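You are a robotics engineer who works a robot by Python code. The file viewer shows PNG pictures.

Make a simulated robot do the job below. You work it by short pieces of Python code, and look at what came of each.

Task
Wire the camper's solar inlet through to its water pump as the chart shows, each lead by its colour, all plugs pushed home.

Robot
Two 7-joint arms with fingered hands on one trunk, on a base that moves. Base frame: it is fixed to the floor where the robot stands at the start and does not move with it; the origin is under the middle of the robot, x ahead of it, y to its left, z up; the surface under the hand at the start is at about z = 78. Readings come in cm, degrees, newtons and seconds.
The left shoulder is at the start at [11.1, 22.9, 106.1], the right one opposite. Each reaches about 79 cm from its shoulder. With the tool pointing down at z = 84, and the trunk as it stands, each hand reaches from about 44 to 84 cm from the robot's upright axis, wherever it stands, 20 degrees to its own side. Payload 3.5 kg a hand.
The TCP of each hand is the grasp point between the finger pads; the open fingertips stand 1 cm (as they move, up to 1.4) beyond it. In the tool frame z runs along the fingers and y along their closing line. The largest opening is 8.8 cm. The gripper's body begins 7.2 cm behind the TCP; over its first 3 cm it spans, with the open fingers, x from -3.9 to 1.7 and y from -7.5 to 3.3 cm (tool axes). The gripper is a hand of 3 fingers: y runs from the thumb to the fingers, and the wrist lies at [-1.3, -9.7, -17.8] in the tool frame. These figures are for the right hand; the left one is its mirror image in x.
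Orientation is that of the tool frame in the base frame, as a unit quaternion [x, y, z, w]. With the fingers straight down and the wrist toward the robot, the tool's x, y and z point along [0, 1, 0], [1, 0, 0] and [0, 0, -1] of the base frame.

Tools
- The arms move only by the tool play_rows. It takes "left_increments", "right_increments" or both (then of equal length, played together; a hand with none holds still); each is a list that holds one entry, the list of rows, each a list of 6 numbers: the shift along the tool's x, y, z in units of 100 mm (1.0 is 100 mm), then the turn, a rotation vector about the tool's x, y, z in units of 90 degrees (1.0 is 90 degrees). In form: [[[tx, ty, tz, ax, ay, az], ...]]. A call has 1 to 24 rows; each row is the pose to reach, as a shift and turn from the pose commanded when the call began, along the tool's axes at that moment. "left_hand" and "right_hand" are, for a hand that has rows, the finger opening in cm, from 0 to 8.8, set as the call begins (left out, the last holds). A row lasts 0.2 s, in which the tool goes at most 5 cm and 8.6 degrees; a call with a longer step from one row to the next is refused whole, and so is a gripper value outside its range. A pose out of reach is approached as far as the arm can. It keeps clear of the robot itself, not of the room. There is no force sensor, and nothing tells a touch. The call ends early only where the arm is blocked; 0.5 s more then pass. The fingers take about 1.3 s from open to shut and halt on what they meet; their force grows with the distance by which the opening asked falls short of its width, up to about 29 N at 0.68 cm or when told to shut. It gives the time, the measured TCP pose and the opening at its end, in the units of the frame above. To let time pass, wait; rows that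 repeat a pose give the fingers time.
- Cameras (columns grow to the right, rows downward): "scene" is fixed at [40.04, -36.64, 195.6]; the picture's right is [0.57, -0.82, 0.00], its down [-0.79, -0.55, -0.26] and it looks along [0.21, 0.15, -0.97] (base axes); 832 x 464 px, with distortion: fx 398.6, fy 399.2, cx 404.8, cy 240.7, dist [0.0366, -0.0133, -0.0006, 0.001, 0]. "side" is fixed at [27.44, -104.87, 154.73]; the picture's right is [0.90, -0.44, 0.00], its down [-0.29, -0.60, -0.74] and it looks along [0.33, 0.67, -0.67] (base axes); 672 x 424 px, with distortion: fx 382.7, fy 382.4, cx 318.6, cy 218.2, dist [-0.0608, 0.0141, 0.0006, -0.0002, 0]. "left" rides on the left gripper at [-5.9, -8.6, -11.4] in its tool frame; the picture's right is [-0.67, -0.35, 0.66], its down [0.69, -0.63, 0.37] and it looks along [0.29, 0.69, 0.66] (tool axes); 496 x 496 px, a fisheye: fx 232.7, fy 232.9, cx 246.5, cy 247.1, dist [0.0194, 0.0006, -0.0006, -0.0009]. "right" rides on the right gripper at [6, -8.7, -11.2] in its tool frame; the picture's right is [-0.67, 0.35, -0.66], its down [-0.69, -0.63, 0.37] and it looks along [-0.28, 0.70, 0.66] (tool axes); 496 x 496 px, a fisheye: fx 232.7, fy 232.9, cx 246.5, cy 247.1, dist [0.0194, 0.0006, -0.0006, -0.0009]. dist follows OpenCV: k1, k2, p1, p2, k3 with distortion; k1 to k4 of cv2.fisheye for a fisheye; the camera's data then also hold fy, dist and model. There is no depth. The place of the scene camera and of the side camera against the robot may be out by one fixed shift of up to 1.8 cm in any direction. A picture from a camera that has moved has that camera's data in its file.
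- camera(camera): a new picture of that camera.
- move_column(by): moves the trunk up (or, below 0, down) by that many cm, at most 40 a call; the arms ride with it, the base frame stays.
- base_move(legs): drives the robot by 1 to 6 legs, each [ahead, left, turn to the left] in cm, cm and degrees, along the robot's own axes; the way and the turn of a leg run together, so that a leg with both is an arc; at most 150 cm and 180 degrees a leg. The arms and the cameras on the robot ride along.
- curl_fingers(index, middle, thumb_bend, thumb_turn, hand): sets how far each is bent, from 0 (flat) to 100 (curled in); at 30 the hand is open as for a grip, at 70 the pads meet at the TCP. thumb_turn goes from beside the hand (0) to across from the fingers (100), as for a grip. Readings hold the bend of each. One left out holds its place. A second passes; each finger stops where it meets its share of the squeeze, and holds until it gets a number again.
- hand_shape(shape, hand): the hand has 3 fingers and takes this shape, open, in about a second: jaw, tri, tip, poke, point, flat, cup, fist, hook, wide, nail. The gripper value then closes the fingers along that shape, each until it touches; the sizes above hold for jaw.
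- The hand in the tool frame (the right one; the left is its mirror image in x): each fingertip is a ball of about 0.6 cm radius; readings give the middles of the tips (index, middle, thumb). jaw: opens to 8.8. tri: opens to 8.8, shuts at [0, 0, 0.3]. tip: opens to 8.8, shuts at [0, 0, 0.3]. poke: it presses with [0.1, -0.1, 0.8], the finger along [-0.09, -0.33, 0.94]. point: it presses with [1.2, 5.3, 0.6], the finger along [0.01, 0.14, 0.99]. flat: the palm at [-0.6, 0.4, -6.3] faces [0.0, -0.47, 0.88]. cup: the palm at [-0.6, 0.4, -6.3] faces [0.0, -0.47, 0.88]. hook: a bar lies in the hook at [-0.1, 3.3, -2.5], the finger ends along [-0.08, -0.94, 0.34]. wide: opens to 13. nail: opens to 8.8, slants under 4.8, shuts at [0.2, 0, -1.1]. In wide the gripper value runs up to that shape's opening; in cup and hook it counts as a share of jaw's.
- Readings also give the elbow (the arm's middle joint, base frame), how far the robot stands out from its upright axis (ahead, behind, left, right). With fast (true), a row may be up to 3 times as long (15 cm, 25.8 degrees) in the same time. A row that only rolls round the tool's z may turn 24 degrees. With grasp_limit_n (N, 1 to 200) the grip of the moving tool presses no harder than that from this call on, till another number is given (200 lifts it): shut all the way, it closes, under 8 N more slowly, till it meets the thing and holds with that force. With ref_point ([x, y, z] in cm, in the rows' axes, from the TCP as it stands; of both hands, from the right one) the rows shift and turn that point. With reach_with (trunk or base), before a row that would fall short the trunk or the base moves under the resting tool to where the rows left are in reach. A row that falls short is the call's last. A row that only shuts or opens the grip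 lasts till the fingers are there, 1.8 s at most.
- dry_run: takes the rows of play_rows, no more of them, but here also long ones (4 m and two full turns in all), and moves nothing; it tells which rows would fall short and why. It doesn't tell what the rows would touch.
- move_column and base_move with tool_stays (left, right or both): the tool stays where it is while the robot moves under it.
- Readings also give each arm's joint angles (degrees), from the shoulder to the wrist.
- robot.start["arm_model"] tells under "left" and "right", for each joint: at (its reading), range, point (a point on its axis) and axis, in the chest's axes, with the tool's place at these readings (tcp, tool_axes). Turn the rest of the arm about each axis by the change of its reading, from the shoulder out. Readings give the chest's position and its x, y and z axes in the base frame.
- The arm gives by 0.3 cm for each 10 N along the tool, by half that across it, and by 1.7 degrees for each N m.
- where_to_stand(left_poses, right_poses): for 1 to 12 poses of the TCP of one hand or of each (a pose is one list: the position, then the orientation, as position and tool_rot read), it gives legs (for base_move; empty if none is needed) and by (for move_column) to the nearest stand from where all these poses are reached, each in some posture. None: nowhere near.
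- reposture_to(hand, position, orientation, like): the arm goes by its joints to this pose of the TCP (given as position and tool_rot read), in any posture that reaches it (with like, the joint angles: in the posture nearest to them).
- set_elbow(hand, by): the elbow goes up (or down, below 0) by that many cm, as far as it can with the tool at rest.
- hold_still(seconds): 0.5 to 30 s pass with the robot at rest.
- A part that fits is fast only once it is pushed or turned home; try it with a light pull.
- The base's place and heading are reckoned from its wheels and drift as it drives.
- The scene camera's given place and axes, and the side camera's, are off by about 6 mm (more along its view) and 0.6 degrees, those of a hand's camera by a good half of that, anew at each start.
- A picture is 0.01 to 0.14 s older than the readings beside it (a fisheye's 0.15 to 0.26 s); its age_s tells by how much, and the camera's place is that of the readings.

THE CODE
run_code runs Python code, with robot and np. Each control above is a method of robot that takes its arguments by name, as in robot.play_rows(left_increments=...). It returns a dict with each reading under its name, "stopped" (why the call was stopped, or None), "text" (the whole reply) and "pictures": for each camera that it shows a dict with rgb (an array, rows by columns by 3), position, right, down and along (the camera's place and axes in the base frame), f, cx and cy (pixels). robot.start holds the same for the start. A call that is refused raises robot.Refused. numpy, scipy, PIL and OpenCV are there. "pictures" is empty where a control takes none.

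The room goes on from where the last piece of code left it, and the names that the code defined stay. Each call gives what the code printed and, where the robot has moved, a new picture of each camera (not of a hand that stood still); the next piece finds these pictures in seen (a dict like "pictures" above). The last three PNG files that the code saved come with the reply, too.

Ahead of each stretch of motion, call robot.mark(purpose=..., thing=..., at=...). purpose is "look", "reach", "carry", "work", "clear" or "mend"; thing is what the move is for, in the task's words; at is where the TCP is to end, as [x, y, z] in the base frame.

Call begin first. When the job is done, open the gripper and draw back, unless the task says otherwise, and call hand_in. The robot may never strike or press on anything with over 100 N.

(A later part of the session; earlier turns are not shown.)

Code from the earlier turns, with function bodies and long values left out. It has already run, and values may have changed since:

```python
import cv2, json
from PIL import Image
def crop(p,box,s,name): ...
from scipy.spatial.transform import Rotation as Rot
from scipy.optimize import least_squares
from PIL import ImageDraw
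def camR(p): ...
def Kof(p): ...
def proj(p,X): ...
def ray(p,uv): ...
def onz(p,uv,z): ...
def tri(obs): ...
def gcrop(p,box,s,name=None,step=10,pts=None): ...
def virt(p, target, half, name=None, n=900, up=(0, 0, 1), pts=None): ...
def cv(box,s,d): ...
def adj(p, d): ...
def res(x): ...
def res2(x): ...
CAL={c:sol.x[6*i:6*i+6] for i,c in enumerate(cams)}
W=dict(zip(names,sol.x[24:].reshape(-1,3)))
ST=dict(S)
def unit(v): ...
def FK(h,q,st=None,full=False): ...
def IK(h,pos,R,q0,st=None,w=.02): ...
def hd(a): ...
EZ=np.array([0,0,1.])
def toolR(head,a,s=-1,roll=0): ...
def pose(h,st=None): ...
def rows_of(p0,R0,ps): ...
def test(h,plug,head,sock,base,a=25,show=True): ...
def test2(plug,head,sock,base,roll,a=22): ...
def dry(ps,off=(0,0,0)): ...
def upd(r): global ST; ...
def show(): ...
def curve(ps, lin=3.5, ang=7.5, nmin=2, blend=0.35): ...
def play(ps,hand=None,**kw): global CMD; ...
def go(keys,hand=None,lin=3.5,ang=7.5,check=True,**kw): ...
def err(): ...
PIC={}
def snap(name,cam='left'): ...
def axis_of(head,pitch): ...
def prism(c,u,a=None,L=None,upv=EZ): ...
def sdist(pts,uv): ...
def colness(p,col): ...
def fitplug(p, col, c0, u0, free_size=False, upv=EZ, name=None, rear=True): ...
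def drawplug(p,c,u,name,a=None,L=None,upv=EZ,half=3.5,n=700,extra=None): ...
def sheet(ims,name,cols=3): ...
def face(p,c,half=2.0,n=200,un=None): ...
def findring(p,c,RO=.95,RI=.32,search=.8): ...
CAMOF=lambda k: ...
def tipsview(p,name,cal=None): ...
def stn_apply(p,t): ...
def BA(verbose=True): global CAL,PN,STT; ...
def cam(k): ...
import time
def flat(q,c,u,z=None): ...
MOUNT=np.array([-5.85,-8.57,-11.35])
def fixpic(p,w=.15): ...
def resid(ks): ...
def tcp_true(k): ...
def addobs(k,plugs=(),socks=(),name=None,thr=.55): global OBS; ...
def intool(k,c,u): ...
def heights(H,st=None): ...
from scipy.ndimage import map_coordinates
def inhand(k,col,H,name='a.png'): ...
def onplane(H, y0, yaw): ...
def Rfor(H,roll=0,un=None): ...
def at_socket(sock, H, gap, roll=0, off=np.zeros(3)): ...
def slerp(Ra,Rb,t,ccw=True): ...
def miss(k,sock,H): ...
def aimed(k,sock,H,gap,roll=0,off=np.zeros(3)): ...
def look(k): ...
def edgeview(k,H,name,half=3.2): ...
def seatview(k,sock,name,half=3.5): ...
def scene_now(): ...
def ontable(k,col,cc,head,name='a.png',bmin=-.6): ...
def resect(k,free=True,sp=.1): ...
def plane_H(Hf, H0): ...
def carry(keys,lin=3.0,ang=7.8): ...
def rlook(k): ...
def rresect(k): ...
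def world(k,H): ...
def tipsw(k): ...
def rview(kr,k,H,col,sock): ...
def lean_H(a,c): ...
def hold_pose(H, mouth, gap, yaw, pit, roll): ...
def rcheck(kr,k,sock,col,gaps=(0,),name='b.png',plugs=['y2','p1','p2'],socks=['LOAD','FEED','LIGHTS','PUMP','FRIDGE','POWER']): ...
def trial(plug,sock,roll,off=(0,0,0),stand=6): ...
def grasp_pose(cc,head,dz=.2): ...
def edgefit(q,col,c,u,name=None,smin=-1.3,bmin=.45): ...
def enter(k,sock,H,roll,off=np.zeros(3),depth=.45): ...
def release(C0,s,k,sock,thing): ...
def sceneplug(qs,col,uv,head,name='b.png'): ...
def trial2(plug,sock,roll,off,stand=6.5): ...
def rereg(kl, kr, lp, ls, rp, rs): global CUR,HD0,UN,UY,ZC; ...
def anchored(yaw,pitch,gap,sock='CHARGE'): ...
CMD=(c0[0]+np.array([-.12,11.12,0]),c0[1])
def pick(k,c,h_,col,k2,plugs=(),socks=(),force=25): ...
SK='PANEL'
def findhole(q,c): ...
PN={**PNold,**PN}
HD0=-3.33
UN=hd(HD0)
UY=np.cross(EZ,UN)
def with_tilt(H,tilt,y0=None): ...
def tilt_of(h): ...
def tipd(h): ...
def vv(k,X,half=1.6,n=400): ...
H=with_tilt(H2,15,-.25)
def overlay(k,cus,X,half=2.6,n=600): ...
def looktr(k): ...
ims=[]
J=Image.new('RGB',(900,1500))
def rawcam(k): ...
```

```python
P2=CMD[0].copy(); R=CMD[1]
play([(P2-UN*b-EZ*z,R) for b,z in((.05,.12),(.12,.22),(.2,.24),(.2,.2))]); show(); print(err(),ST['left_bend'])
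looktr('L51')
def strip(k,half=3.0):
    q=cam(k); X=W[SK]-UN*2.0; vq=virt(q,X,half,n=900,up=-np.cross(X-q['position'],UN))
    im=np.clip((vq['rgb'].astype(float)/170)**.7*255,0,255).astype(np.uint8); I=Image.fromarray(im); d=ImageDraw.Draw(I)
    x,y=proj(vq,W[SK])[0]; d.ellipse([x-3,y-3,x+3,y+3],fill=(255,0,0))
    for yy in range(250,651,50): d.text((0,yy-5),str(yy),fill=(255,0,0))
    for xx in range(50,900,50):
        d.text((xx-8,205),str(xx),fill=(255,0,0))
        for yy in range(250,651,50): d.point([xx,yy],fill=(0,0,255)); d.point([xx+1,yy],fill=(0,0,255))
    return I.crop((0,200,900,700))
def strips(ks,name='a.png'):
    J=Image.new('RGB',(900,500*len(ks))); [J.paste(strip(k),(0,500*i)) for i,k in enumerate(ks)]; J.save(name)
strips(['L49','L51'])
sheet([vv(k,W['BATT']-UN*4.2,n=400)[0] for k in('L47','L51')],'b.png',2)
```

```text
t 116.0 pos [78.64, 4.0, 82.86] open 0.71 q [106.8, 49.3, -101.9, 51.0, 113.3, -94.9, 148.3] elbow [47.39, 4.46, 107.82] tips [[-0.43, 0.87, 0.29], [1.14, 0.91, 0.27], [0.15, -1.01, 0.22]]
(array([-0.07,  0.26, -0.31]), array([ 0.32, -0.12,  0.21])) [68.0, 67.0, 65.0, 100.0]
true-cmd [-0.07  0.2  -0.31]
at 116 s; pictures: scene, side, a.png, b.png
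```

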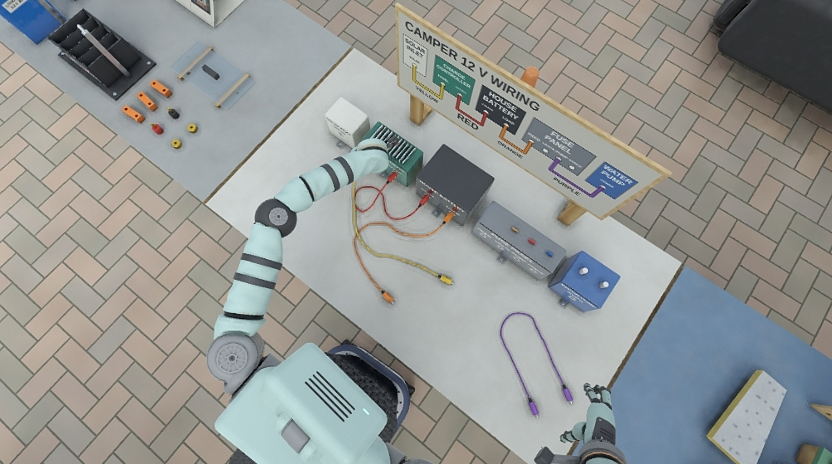

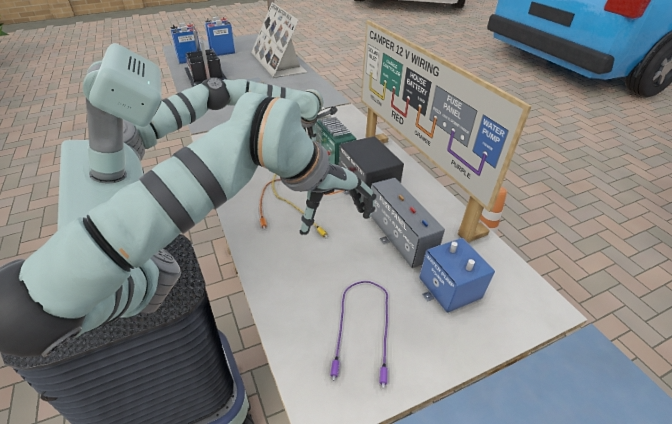

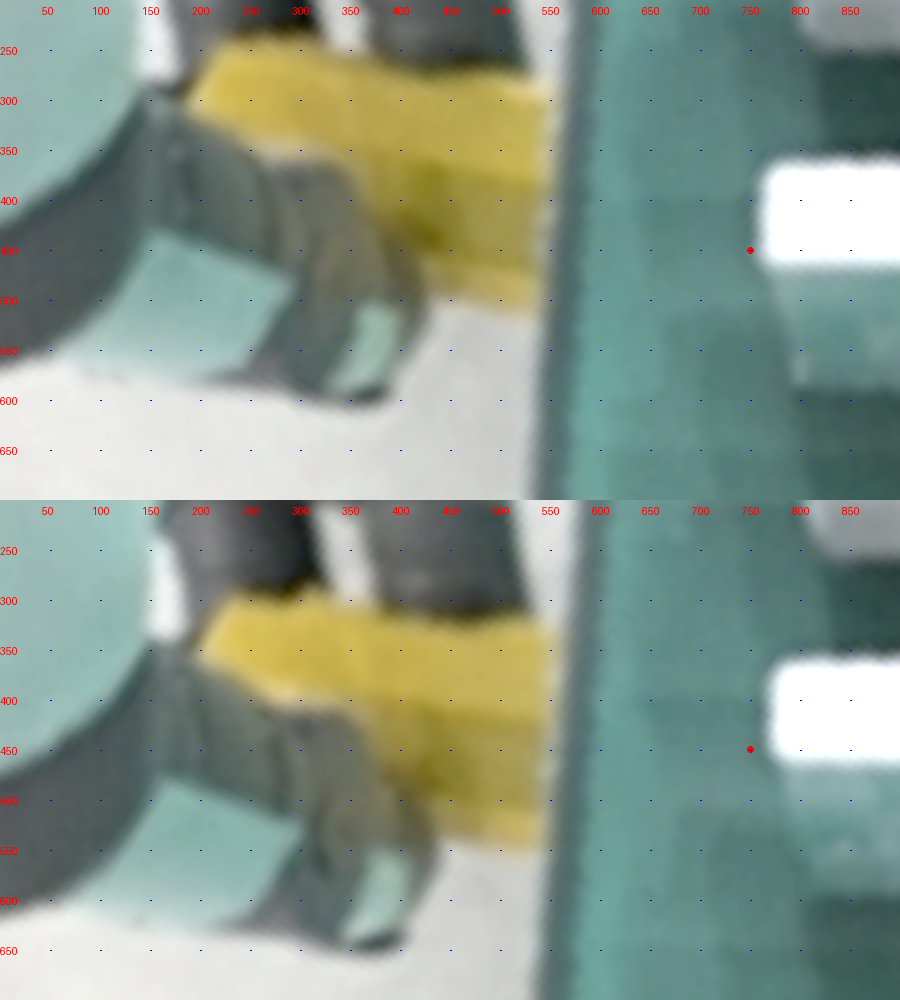

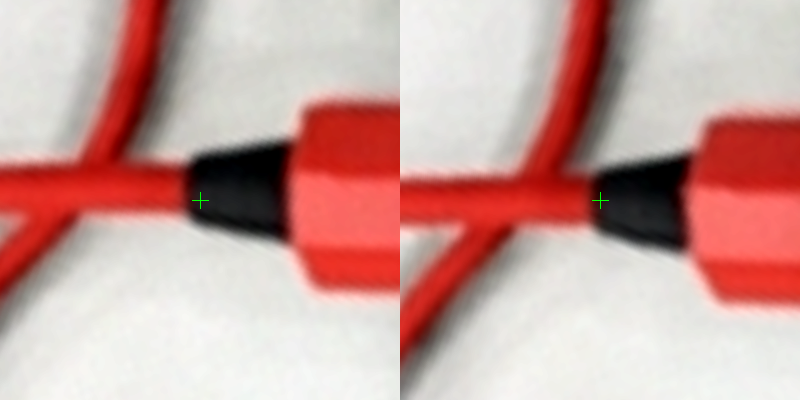

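```python
P3=CMD[0].copy(); R=CMD[1]
play([(P3-UY*a+EZ*z,R) for a,z in((0,0),(0,.03),(.04,.06),(.08,.08),(.08,.08))],hand=0,grasp_limit_n=8); show(); print(err(),ST['left_bend'])
looktr('L52')
def fixy(k,ref='L47',X=None):
    # lateral and axial fix of the camera from the seated red plug's boot
    X=W['BATT']-UN*3.9 if X is None else X
    for it in range(2):
        a=vv(ref,X,half=1.0,n=200)[1]['rgb'][...,0].astype(np.float32); b=vv(k,X,half=1.6,n=320)[1]['rgb'][...,0].astype(np.float32)
        cc=cv2.matchTemplate(b,a,cv2.TM_CCOEFF_NORMED); i,j=np.unravel_index(cc.argmax(),cc.shape); dx,dy=(j-60)/100,(i-60)/100
        PN[k][:3]+=camR(PIC[k])@(-dx*UN+dy*UY)
    print(k,'match',cc.max().round(2),'true-cmd',tcp_true(k)-PIC[k]['cmd'][0])
fixy('L51'); fixy('L52'); strips(['L51','L52'])
```

```text
t 117.4 pos [78.58, 3.98, 83.19] open 0.92 q [107.0, 49.6, -101.8, 51.5, 113.5, -95.2, 148.5] elbow [46.85, 4.67, 107.79] tips [[-0.55, 1.01, 0.33], [1.01, 0.87, 0.31], [0.06, -1.14, 0.18]]
(array([-0.13,  0.32, -0.06]), array([ 0.32, -0.  ,  0.2 ])) [66.0, 67.0, 65.0, 100.0]
true-cmd [-0.15  0.27 -0.08]
L51 match 0.9 true-cmd [-0.1   0.31 -0.31]
L52 match 0.92 true-cmd [-0.15  0.3  -0.08]
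at 117 s; pictures: scene, side, a.png
```

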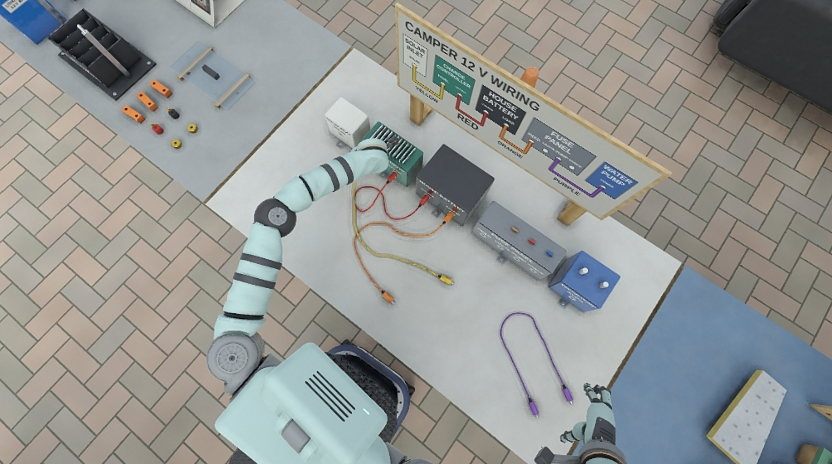

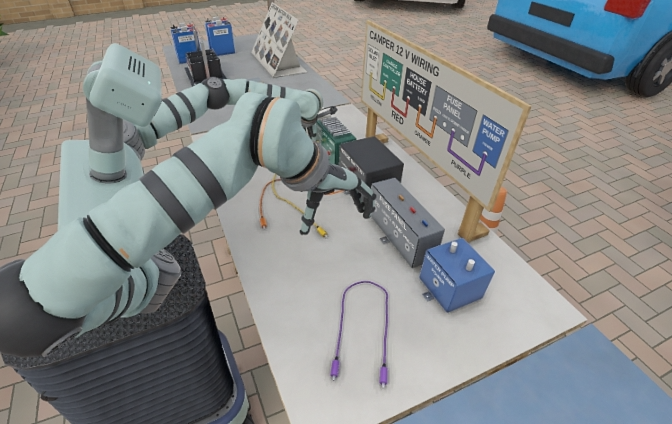

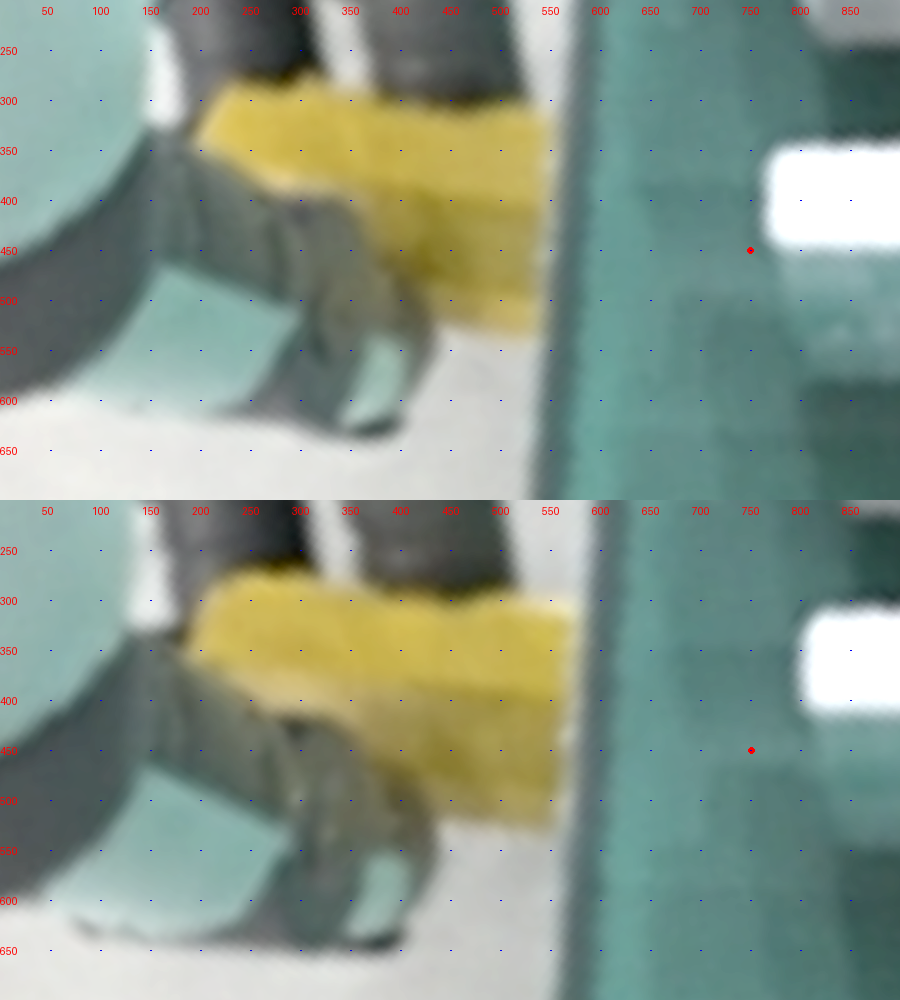

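```python
def rays(q,uv):
    X=onz(q,uv,0.); d=X-q['position']; return d/np.linalg.norm(d,axis=1)[:,None]
def tri(obs):
    A_=np.zeros((3,3)); b=np.zeros(3)
    for k,uv in obs:
        q=cam(k); d=rays(q,uv)[0]; M=np.eye(3)-np.outer(d,d); A_+=M; b+=M@q['position']
    X=np.linalg.solve(A_,b); return X,[ (proj(cam(k),X)[0]-uv).round(1) for k,uv in obs]
print(tri([('L44',(427.5,123.5)),('L46',(426,133.5)),('L47',(298,217.5))]))
print(tri([('L44',(402,108)),('L46',(400,113)),('L47',(278.5,194))]))
print(tri([('L44',(454.5,142)),('L46',(455,159)),('L47',(320.5,247.5))]))
print(robot.start['arm_model']['left'])
sheet([Image.fromarray(PIC[k]['rgb']).resize((744,744),Image.LANCZOS) for k in('L51','L52')],'a.png',2)
```

```text
(array([82.13,  1.69, 90.74]), [array([-0.1, -0.1]), array([0.4, 0.5]), array([-0.3, -0.4])])
(array([82.19,  2.85, 90.75]), [array([ 0.3, -0.1]), array([0.1, 0.8]), array([-0.4, -0.6])])
(array([82.04,  0.5 , 90.76]), [array([0.3, 0.4]), array([0.2, 0.3]), array([-0.6, -0.8])])
{'at': [156.89, 61.74, -80.36, 110.27, 147.09, -115.73, 121.41], 'range': [[-66.0, 170.0], [-23.0, 147.0], [-147.0, 147.0], [2.0, 144.0], [-164.0, 164.0], [-164.0, 164.0], [-172.0, 172.0]], 'point': [[3.67, 17.39, 0.04], [4.45, 23.01, 3.69], [6.95, 27.32, 11.22], [13.14, 34.84, 30.14], [14.12, 26.2, 34.2], [14.36, 6.97, 37.05], [18.79, 6.97, 33.78]], 'axis': [[0.0006, -0.9556, -0.2947], [-0.9209, -0.1154, 0.3724], [-0.2774, -0.4771, -0.8339], [0.9537, -0.0321, -0.2989], [-0.0126, 0.9892, -0.1463], [-0.8409, 0.4507, -0.2995], [-0.8053, 0.0012, 0.5929]], 'slides': [False, False, False, False, False, False, False], 'tcp': [28.74, 5.68, 22.78], 'tool_axes': [[0.0, 1.0, -0.002], [0.9581, 0.0006, 0.2864], [0.2864, -0.002, -0.9581]]}
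at 117 s; pictures: a.png
```

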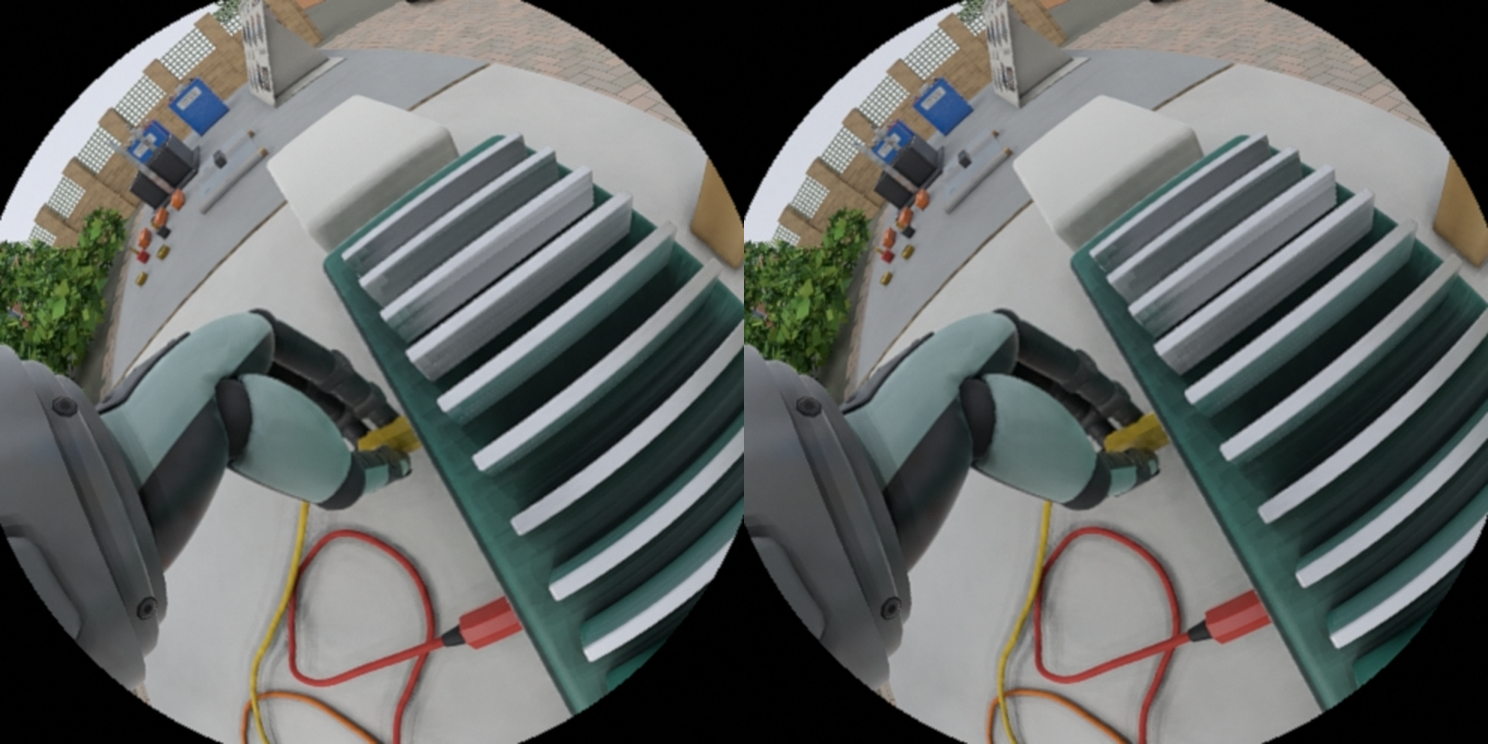

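```python
def gray(k): return cv2.cvtColor(PIC[k]['rgb'],cv2.COLOR_RGB2GRAY)
def landmarks(ref,near):
    q=cam(ref); g=gray(ref); m=np.zeros(g.shape,np.uint8); cv2.fillPoly(m,[np.array([(20,190),(70,95),(150,35),(185,15),(200,55),(160,100),(95,190),(60,215)])],255)
    f=cv2.goodFeaturesToTrack(g,60,.03,5,mask=m)[:,0]; d=ray(q,f); d/=np.linalg.norm(d,axis=1)[:,None]
    t=np.where(d[:,2]<-.1,np.minimum((80-q['position'][2])/np.minimum(d[:,2],-.01),300),300); X=[q['position']+d*t[:,None]]
    for uv,z in near: X.append(onz(q,np.array(uv,float),z))
    return np.vstack(X),len(f)
def trackres(k,ref,X,nf,w=9):
    for it in range(3):
        q=cam(k); qr=cam(ref); uv=[]; ok=[]
        for i,x in enumerate(X):
            u0=proj(q,x)[0]; a,b=np.meshgrid(np.arange(-w,w+1.),np.arange(-w,w+1.)); px=u0+np.c_[a.ravel(),b.ravel()]
            if i<nf: dd=ray(q,px); dd/=np.linalg.norm(dd,axis=1)[:,None]; Y=q['position']+dd*np.linalg.norm(x-q['position'])
            else: Y=onz(q,px,x[2])
            ur=proj(qr,Y); Tm=map_coordinates(gray(ref).astype(float),ur[:,::-1].T,order=1).reshape(a.shape).astype(np.float32)
            s=np.arange(-w-10,w+10.01,1); A2,B2=np.meshgrid(s,s); S=map_coordinates(gray(k).astype(float),[u0[1]+B2.ravel(),u0[0]+A2.ravel()],order=1).reshape(A2.shape).astype(np.float32)
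            cc=cv2.matchTemplate(S,Tm,cv2.TM_CCOEFF_NORMED); c2=cv2.resize(cc,None,fx=8,fy=8,interpolation=cv2.INTER_CUBIC); ii,jj=np.unravel_index(c2.argmax(),c2.shape)
            uv.append(u0+[(jj+.5)/8-.5-10,(ii+.5)/8-.5-10]); ok.append(cc.max()>.8)
        uv=np.array(uv); ok=np.array(ok); p=PIC[k]
        s=least_squares(lambda d:np.r_[((proj(adj(p,CAL['left']+d),X[ok])-uv[ok])/.3).ravel(),d/[.5,.5,.5,.5,.5,.5]],PN[k],loss='soft_l1'); PN[k]=s.x
    e=proj(cam(k),X[ok])-uv[ok]; print(k,ok[:nf].sum(),ok[nf:].sum(),'rms',np.sqrt(np.median(e**2)).round(2),'turn',(PN[k][3:]@camR(p)).round(2),'tcp',tcp_full(k),'-cmd',tcp_full(k)-p['cmd'][0])
def tcp_full(k):
    p=PIC[k]; dR=Rot.from_rotvec(np.radians(PN[k][3:]@camR(p))).as_matrix(); return p['position']+PN[k][:3]@camR(p)-dR@p['Rt']@MOUNT
LM,NF=landmarks('L47',[([(248.5,159),(262.5,174.5),(278.5,194),(298,217.5),(320.5,247.5),(346,282),(373.5,321),(400,362),(424,402)],90.75),([(311,413)],83.05),([(237,349),(203,443),(297,420)],78.35)][:2])
print(tcp_full('L47'))
for k in('L48','L49','L51','L52','L45'): trackres(k,'L47',LM,NF)
strips(['L49','L51','L52'])
```

```text
[77.72  3.9  83.26]
L48 57 10 rms 0.31 turn [-0.1   0.07 -0.01] tcp [78.61  4.31 83.07] -cmd [-0.2   0.13 -0.22]
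L49 57 10 rms 0.32 turn [-0.1   0.05 -0.05] tcp [78.62  4.17 83.14] -cmd [-0.29  0.44 -0.23]
L51 58 10 rms 0.3 turn [0.01 0.05 0.05] tcp [78.6   4.06 83.  ] -cmd [-0.11  0.33 -0.17]
L52 60 10 rms 0.29 turn [0.01 0.06 0.08] tcp [78.47  3.93 83.11] -cmd [-0.23  0.28 -0.14]
L45 55 9 rms 0.45 turn [0.01 0.14 0.03] tcp [78.54  3.67 83.26] -cmd [-0.09 -0.09 -0.19]
at 117 s; pictures: a.png
```

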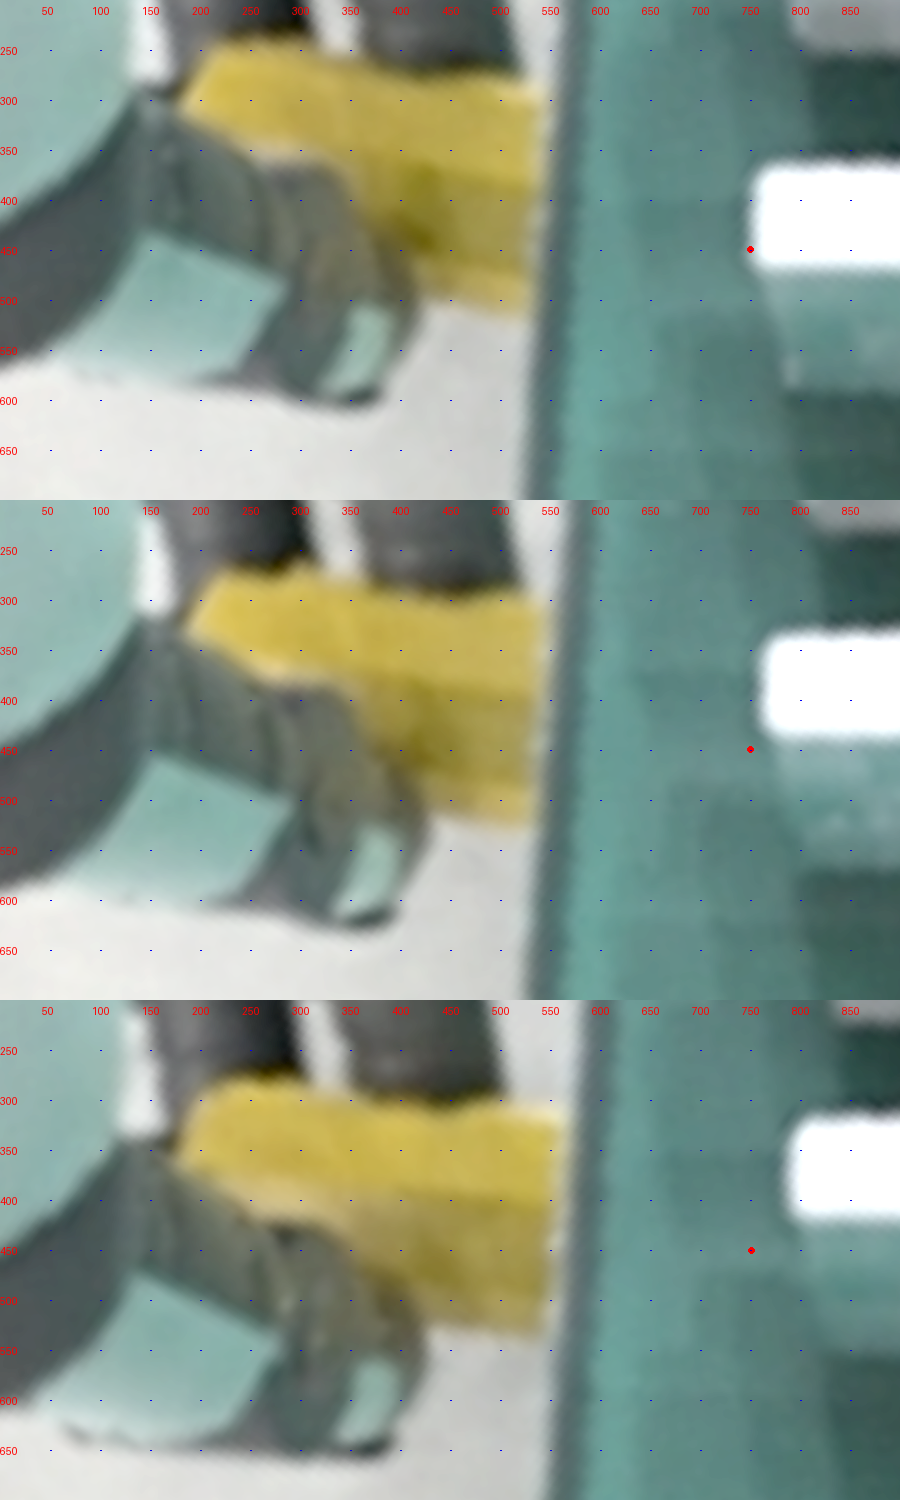

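```python
P4=CMD[0].copy(); R=CMD[1]
play([(P4-UY*a-UN*b,R) for a,b in((.15,0),(.3,0),(.3,0),(.12,.2),(-.08,.45),(-.12,.9),(-.12,1.2))]); show(); print(err(),ST['left_bend'])
looktr('L53'); trackres('L53','L47',LM,NF); strips(['L47','L53'])
H2=inhand('L53','y',H,'t.png'); print(H2); edgeview('L53',H2,'b.png',half=1.8)
```

```text
t 119.3 pos [77.64, 3.77, 83.18] open 0.85 q [107.7, 52.8, -102.3, 57.9, 112.7, -94.8, 151.5] elbow [46.17, 6.02, 108.68] tips [[-0.53, 0.82, 0.36], [0.88, 0.78, 0.31], [0.27, -1.46, 0.21]]
(array([ 0.13, -0.08, -0.07]), array([ 0.12, -0.14, -0.04])) [69.0, 68.0, 64.0, 100.0]
true-cmd [ 0.09 -0.13 -0.1 ]
L53 60 10 rms 0.1 turn [-0.08 -0.08 -0.06] tcp [77.61  3.77 83.09] -cmd [ 0.09 -0.08 -0.16]
half width 0.769
(array([-0.56, -0.42,  0.41]), array([-0.95, -0.24,  0.17]))
at 119 s; pictures: scene, left, side, a.png, t.png, b.png
```

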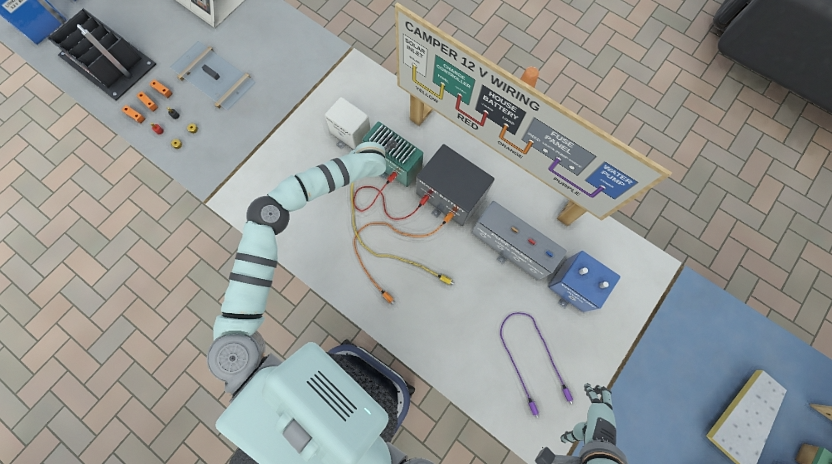

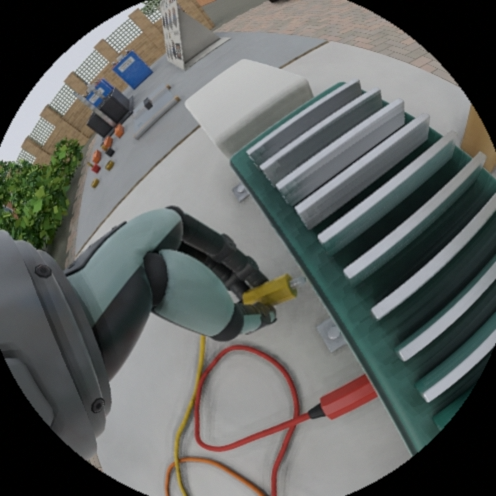

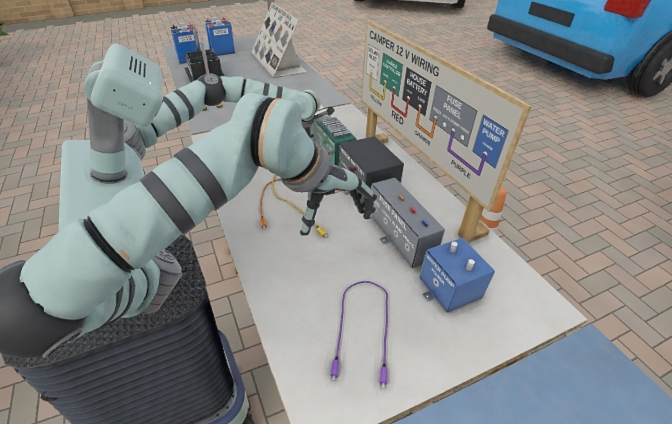

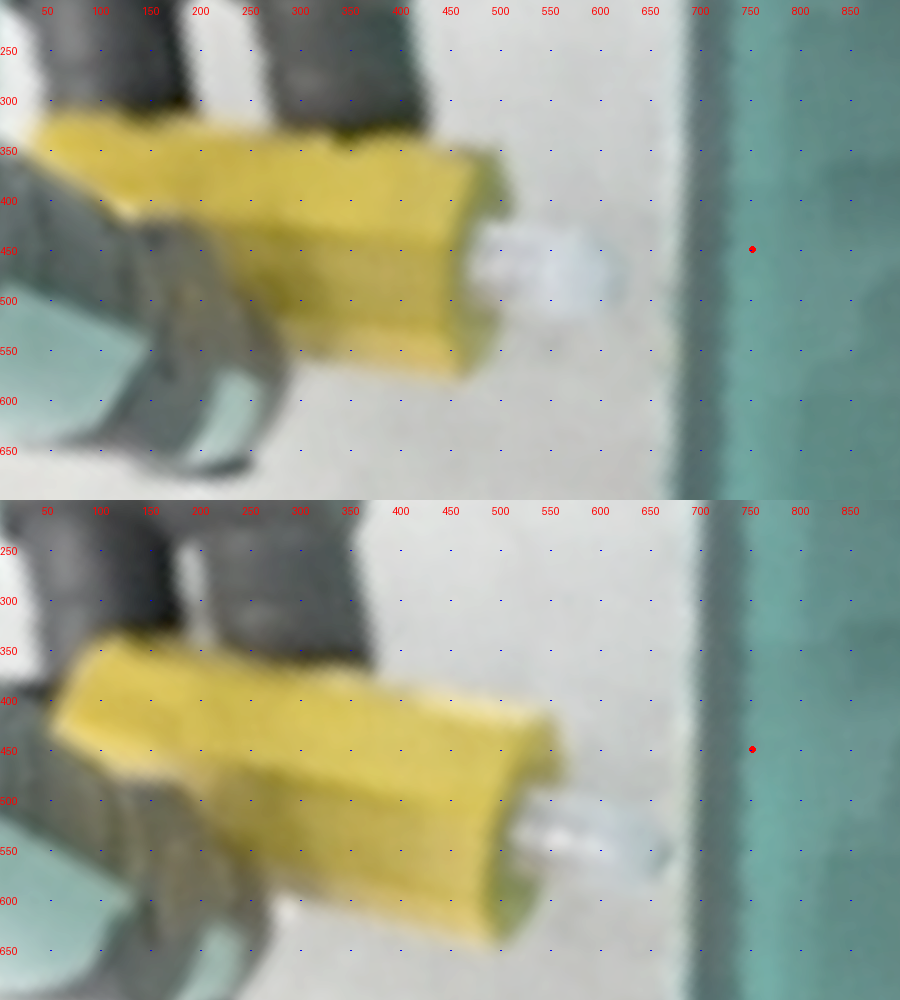

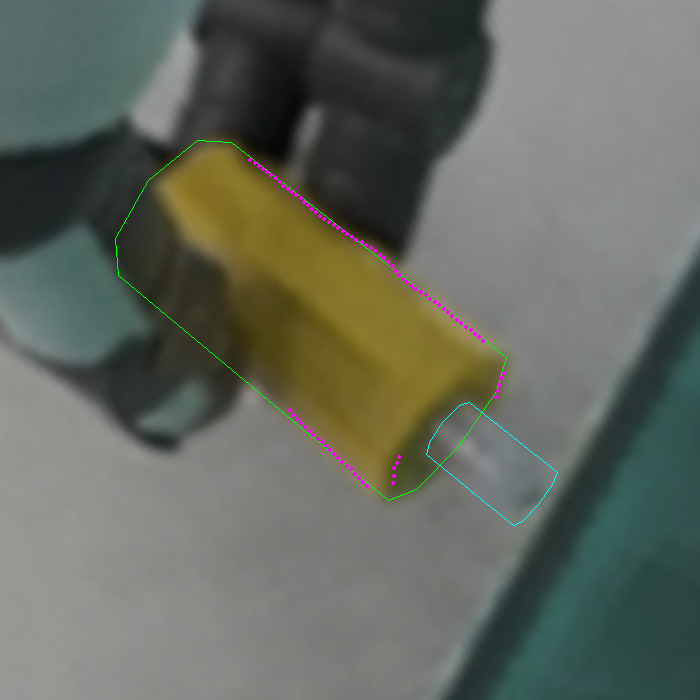

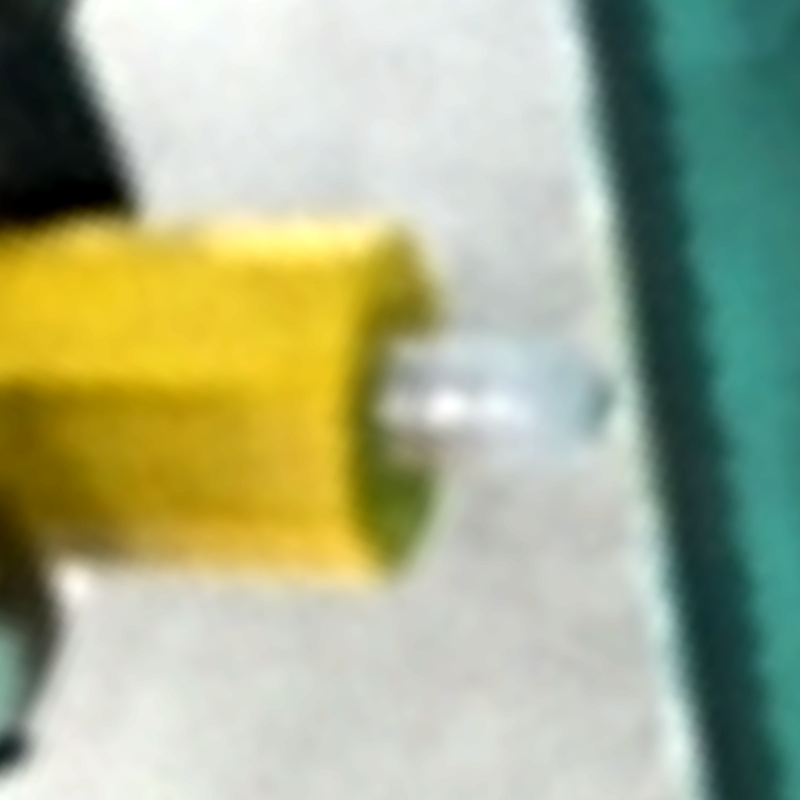

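```python
def settle(k):
    # fold the fitted turn into the tool's axes, so that tcp_true and intool agree with the fit
    p=PIC[k]
    if 'Rt0' not in p: p['Rt0']=p['Rt'].copy()
    p['Rt']=Rot.from_rotvec(np.radians(PN[k][3:]@camR(p))).as_matrix()@p['Rt0']
settle('L53'); H2=inhand('L53','y',H2,'t.png')
H=with_tilt(H2,15,-.5); print(H,tipd(H)); d=miss('L53',SK,H)
p=PIC['L53']; c,u=world('L53',H); tip=c+u*2.55; off=tcp_true('L53')-CMD[0]
yaw=np.degrees(np.arcsin(u@UY)); pit=np.degrees(np.arcsin(u[2])); u2=axis_of(HD0+yaw+4.5,0); ax=np.cross(u,u2); dR=Rot.from_rotvec(ax).as_matrix()
R=dR@CMD[1]; P0=W[SK]-dR@(tip-tcp_true('L53'))-off; print(P0,CMD[0],np.degrees(ax)); side=(2.4*u2); side-=UN*(side@UN); print(side@UY)
robot.mark(purpose='mend',thing='yellow plug into the controller PANEL socket',at=[float(v) for v in P0+UN*.35])
Rh=Rot.from_rotvec(ax/2).as_matrix()@CMD[1]
ps=[((CMD[0]+P0-UN*.55)/2,Rh)]+[(P0+UN*s,R) for s in(-.55,-.4,-.15,.1,.3)]+[(P0+UN*.38+side*.5,R),(P0+UN*.42+side,R),(P0+UN*.42+side*1.2,R)]
play(ps); show(); print(err(),ST['left_bend'])
looktr('L54'); trackres('L54','L47',LM,NF); settle('L54'); strips(['L52','L54'])
```

```text
half width 0.77
(array([-0.6 , -0.5 ,  0.25]), array([-0.96, -0.26,  0.14])) 14.052306610490279
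to hole: along 0.49 left 0.79 up -0.16; axis yaw -12.0 pitch 3.5
[77.97  4.36 83.29] [77.51  3.85 83.25] [0.66 3.44 4.51]
-0.3127081774756227
t 121.3 pos [78.36, 4.09, 83.24] open 0.89 q [106.6, 45.5, -101.7, 43.5, 118.4, -101.7, 149.3] elbow [47.89, 2.69, 107.07] tips [[-0.53, 0.9, 0.32], [0.93, 0.89, 0.34], [0.07, -1.33, 0.18]]
(array([-0.01,  0.12, -0.05]), array([ 0.25, -0.07, -0.19])) [68.0, 68.0, 65.0, 100.0]
true-cmd [ 0.    0.05 -0.08]
L54 57 9 rms 0.43 turn [-0.09  0.13 -0.01] tcp [78.28  4.13 83.14] -cmd [-0.08  0.16 -0.15]
at 121 s; pictures: scene, left, side, t.png, a.png
```

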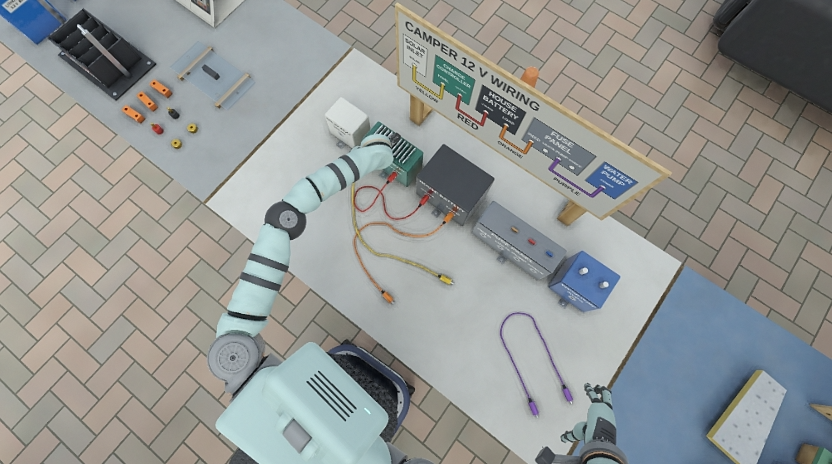

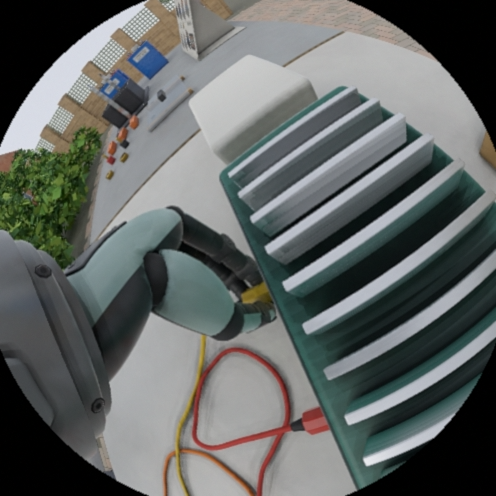

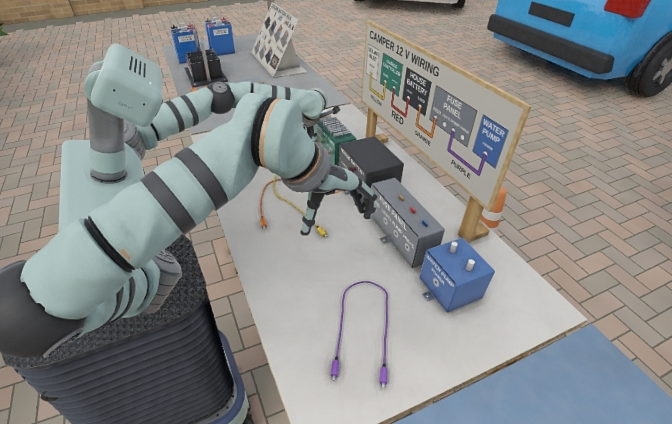

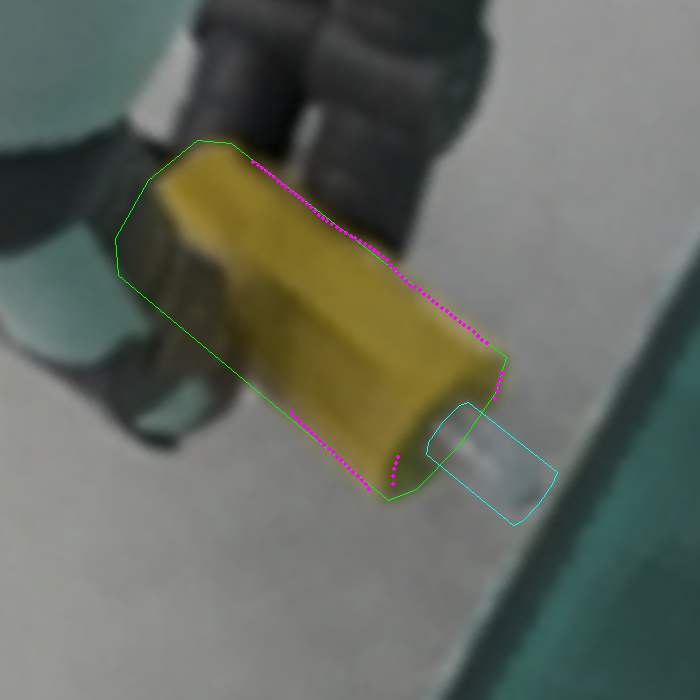

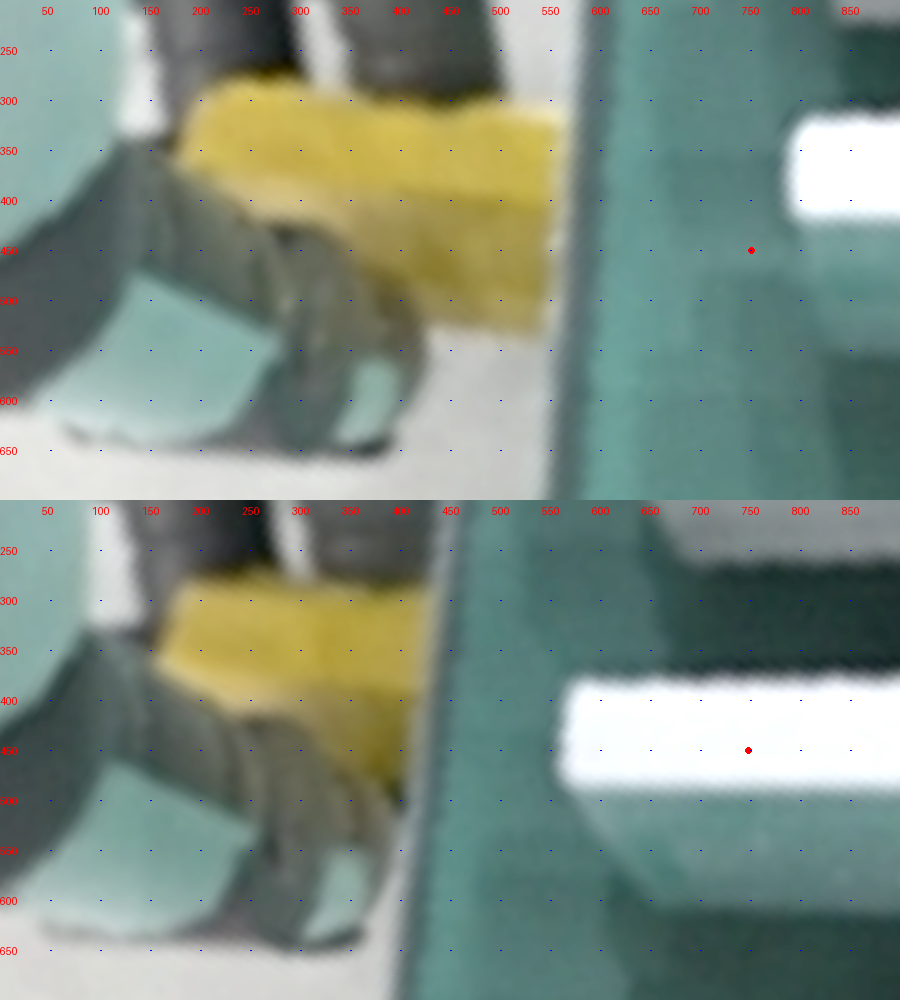

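```python
P5=CMD[0].copy(); R5=CMD[1]; cw=R5@np.array([-.5,-.35,.3])
def pz(f):
    dR=Rot.from_rotvec(EZ*np.radians(-4.0*f)).as_matrix(); return P5+cw-dR@cw-UY*.48*f+UN*.08*f,dR@R5
play([pz(f) for f in(.25,.5,.75,1,1)]); show(); print(err(),ST['left_bend'])
looktr('L55'); trackres('L55','L47',LM,NF); settle('L55'); strips(['L54','L55'])
```

```text
t 122.4 pos [78.51, 3.68, 83.17] open 0.86 q [106.6, 46.0, -101.1, 45.0, 116.8, -100.3, 146.3] elbow [47.51, 2.8, 107.16] tips [[-0.51, 1.05, 0.43], [1.05, 0.83, 0.33], [0.05, -1.24, 0.18]]
(array([ 0.07,  0.16, -0.12]), array([0.42, 0.32, 0.22])) [66.0, 68.0, 65.0, 100.0]
true-cmd [ 0.06  0.11 -0.17]
L55 58 9 rms 0.32 turn [ 0.01 -0.02  0.62] tcp [78.33  3.7  83.15] -cmd [-0.11  0.18 -0.14]
at 122 s; pictures: scene, left, side, a.png
```

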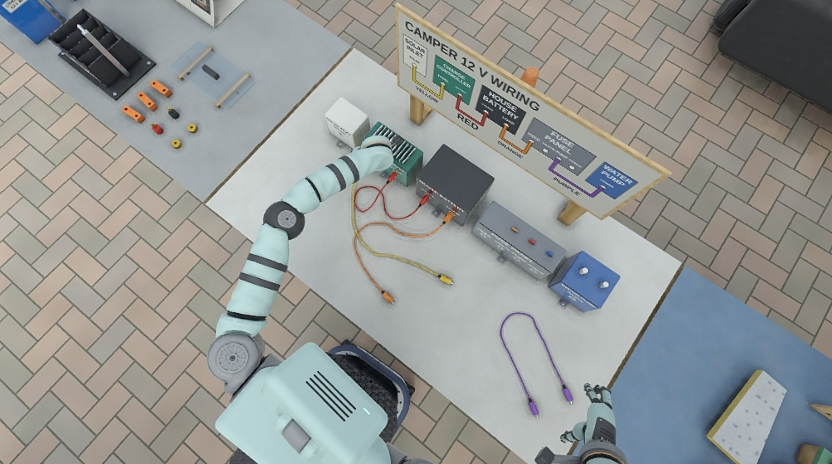

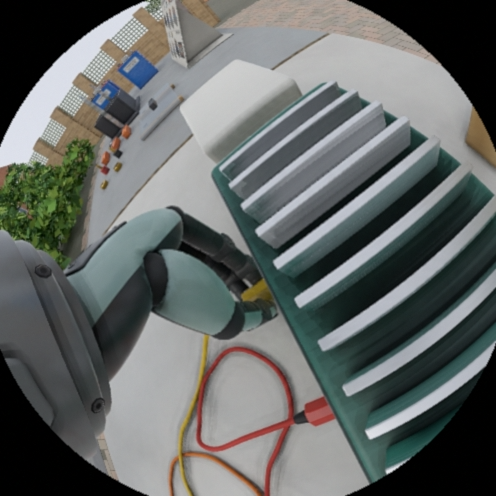

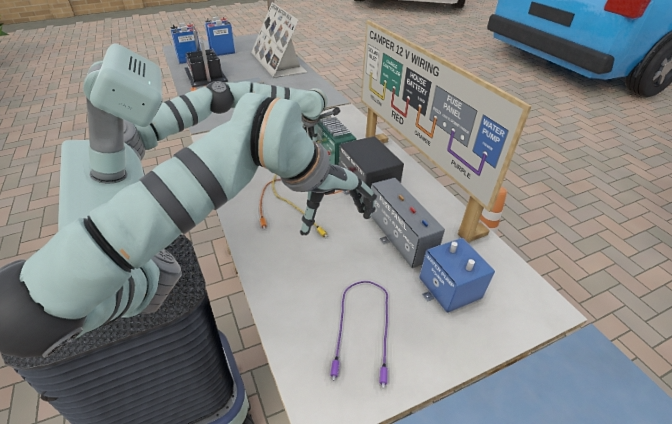

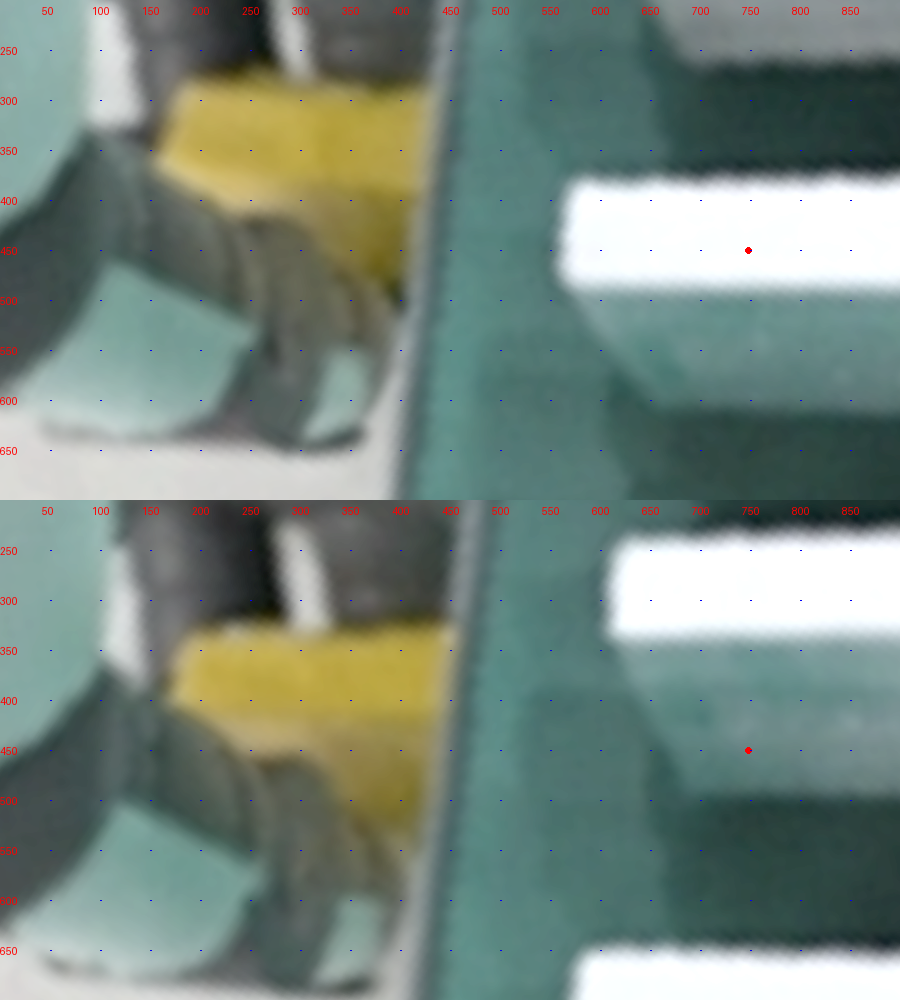

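```python
P6=CMD[0].copy(); R=CMD[1]
robot.mark(purpose='work',thing='yellow plug, push home in PANEL',at=[float(v) for v in P6+UN*1.2])
play([(P6+UN*s-UY*a,R) for s,a in((.15,.08),(.3,.15),(.45,.2),(.55,.22),(.55,.22))]); show(); print(err(),ST['left_bend'])
time.sleep(.3)
looktr('L56'); trackres('L56','L47',LM,NF); settle('L56'); strips(['L55','L56'])
```

```text
t 123.8 pos [79.05, 3.44, 83.05] open 0.98 q [106.3, 44.3, -100.7, 41.8, 116.9, -100.6, 145.0] elbow [47.8, 2.17, 106.89] tips [[-0.5, 1.07, 0.32], [0.88, 0.88, 0.31], [-0.02, -1.08, 0.2]]
(array([ 0.07,  0.17, -0.24]), array([0.42, 0.33, 0.33])) [65.0, 68.0, 65.0, 100.0]
true-cmd [ 0.02  0.12 -0.24]
L56 57 8 rms 0.38 turn [0.01 0.2  0.02] tcp [78.74  3.49 83.16] -cmd [-0.24  0.22 -0.14]
at 124 s; pictures: scene, left, side, a.png
```

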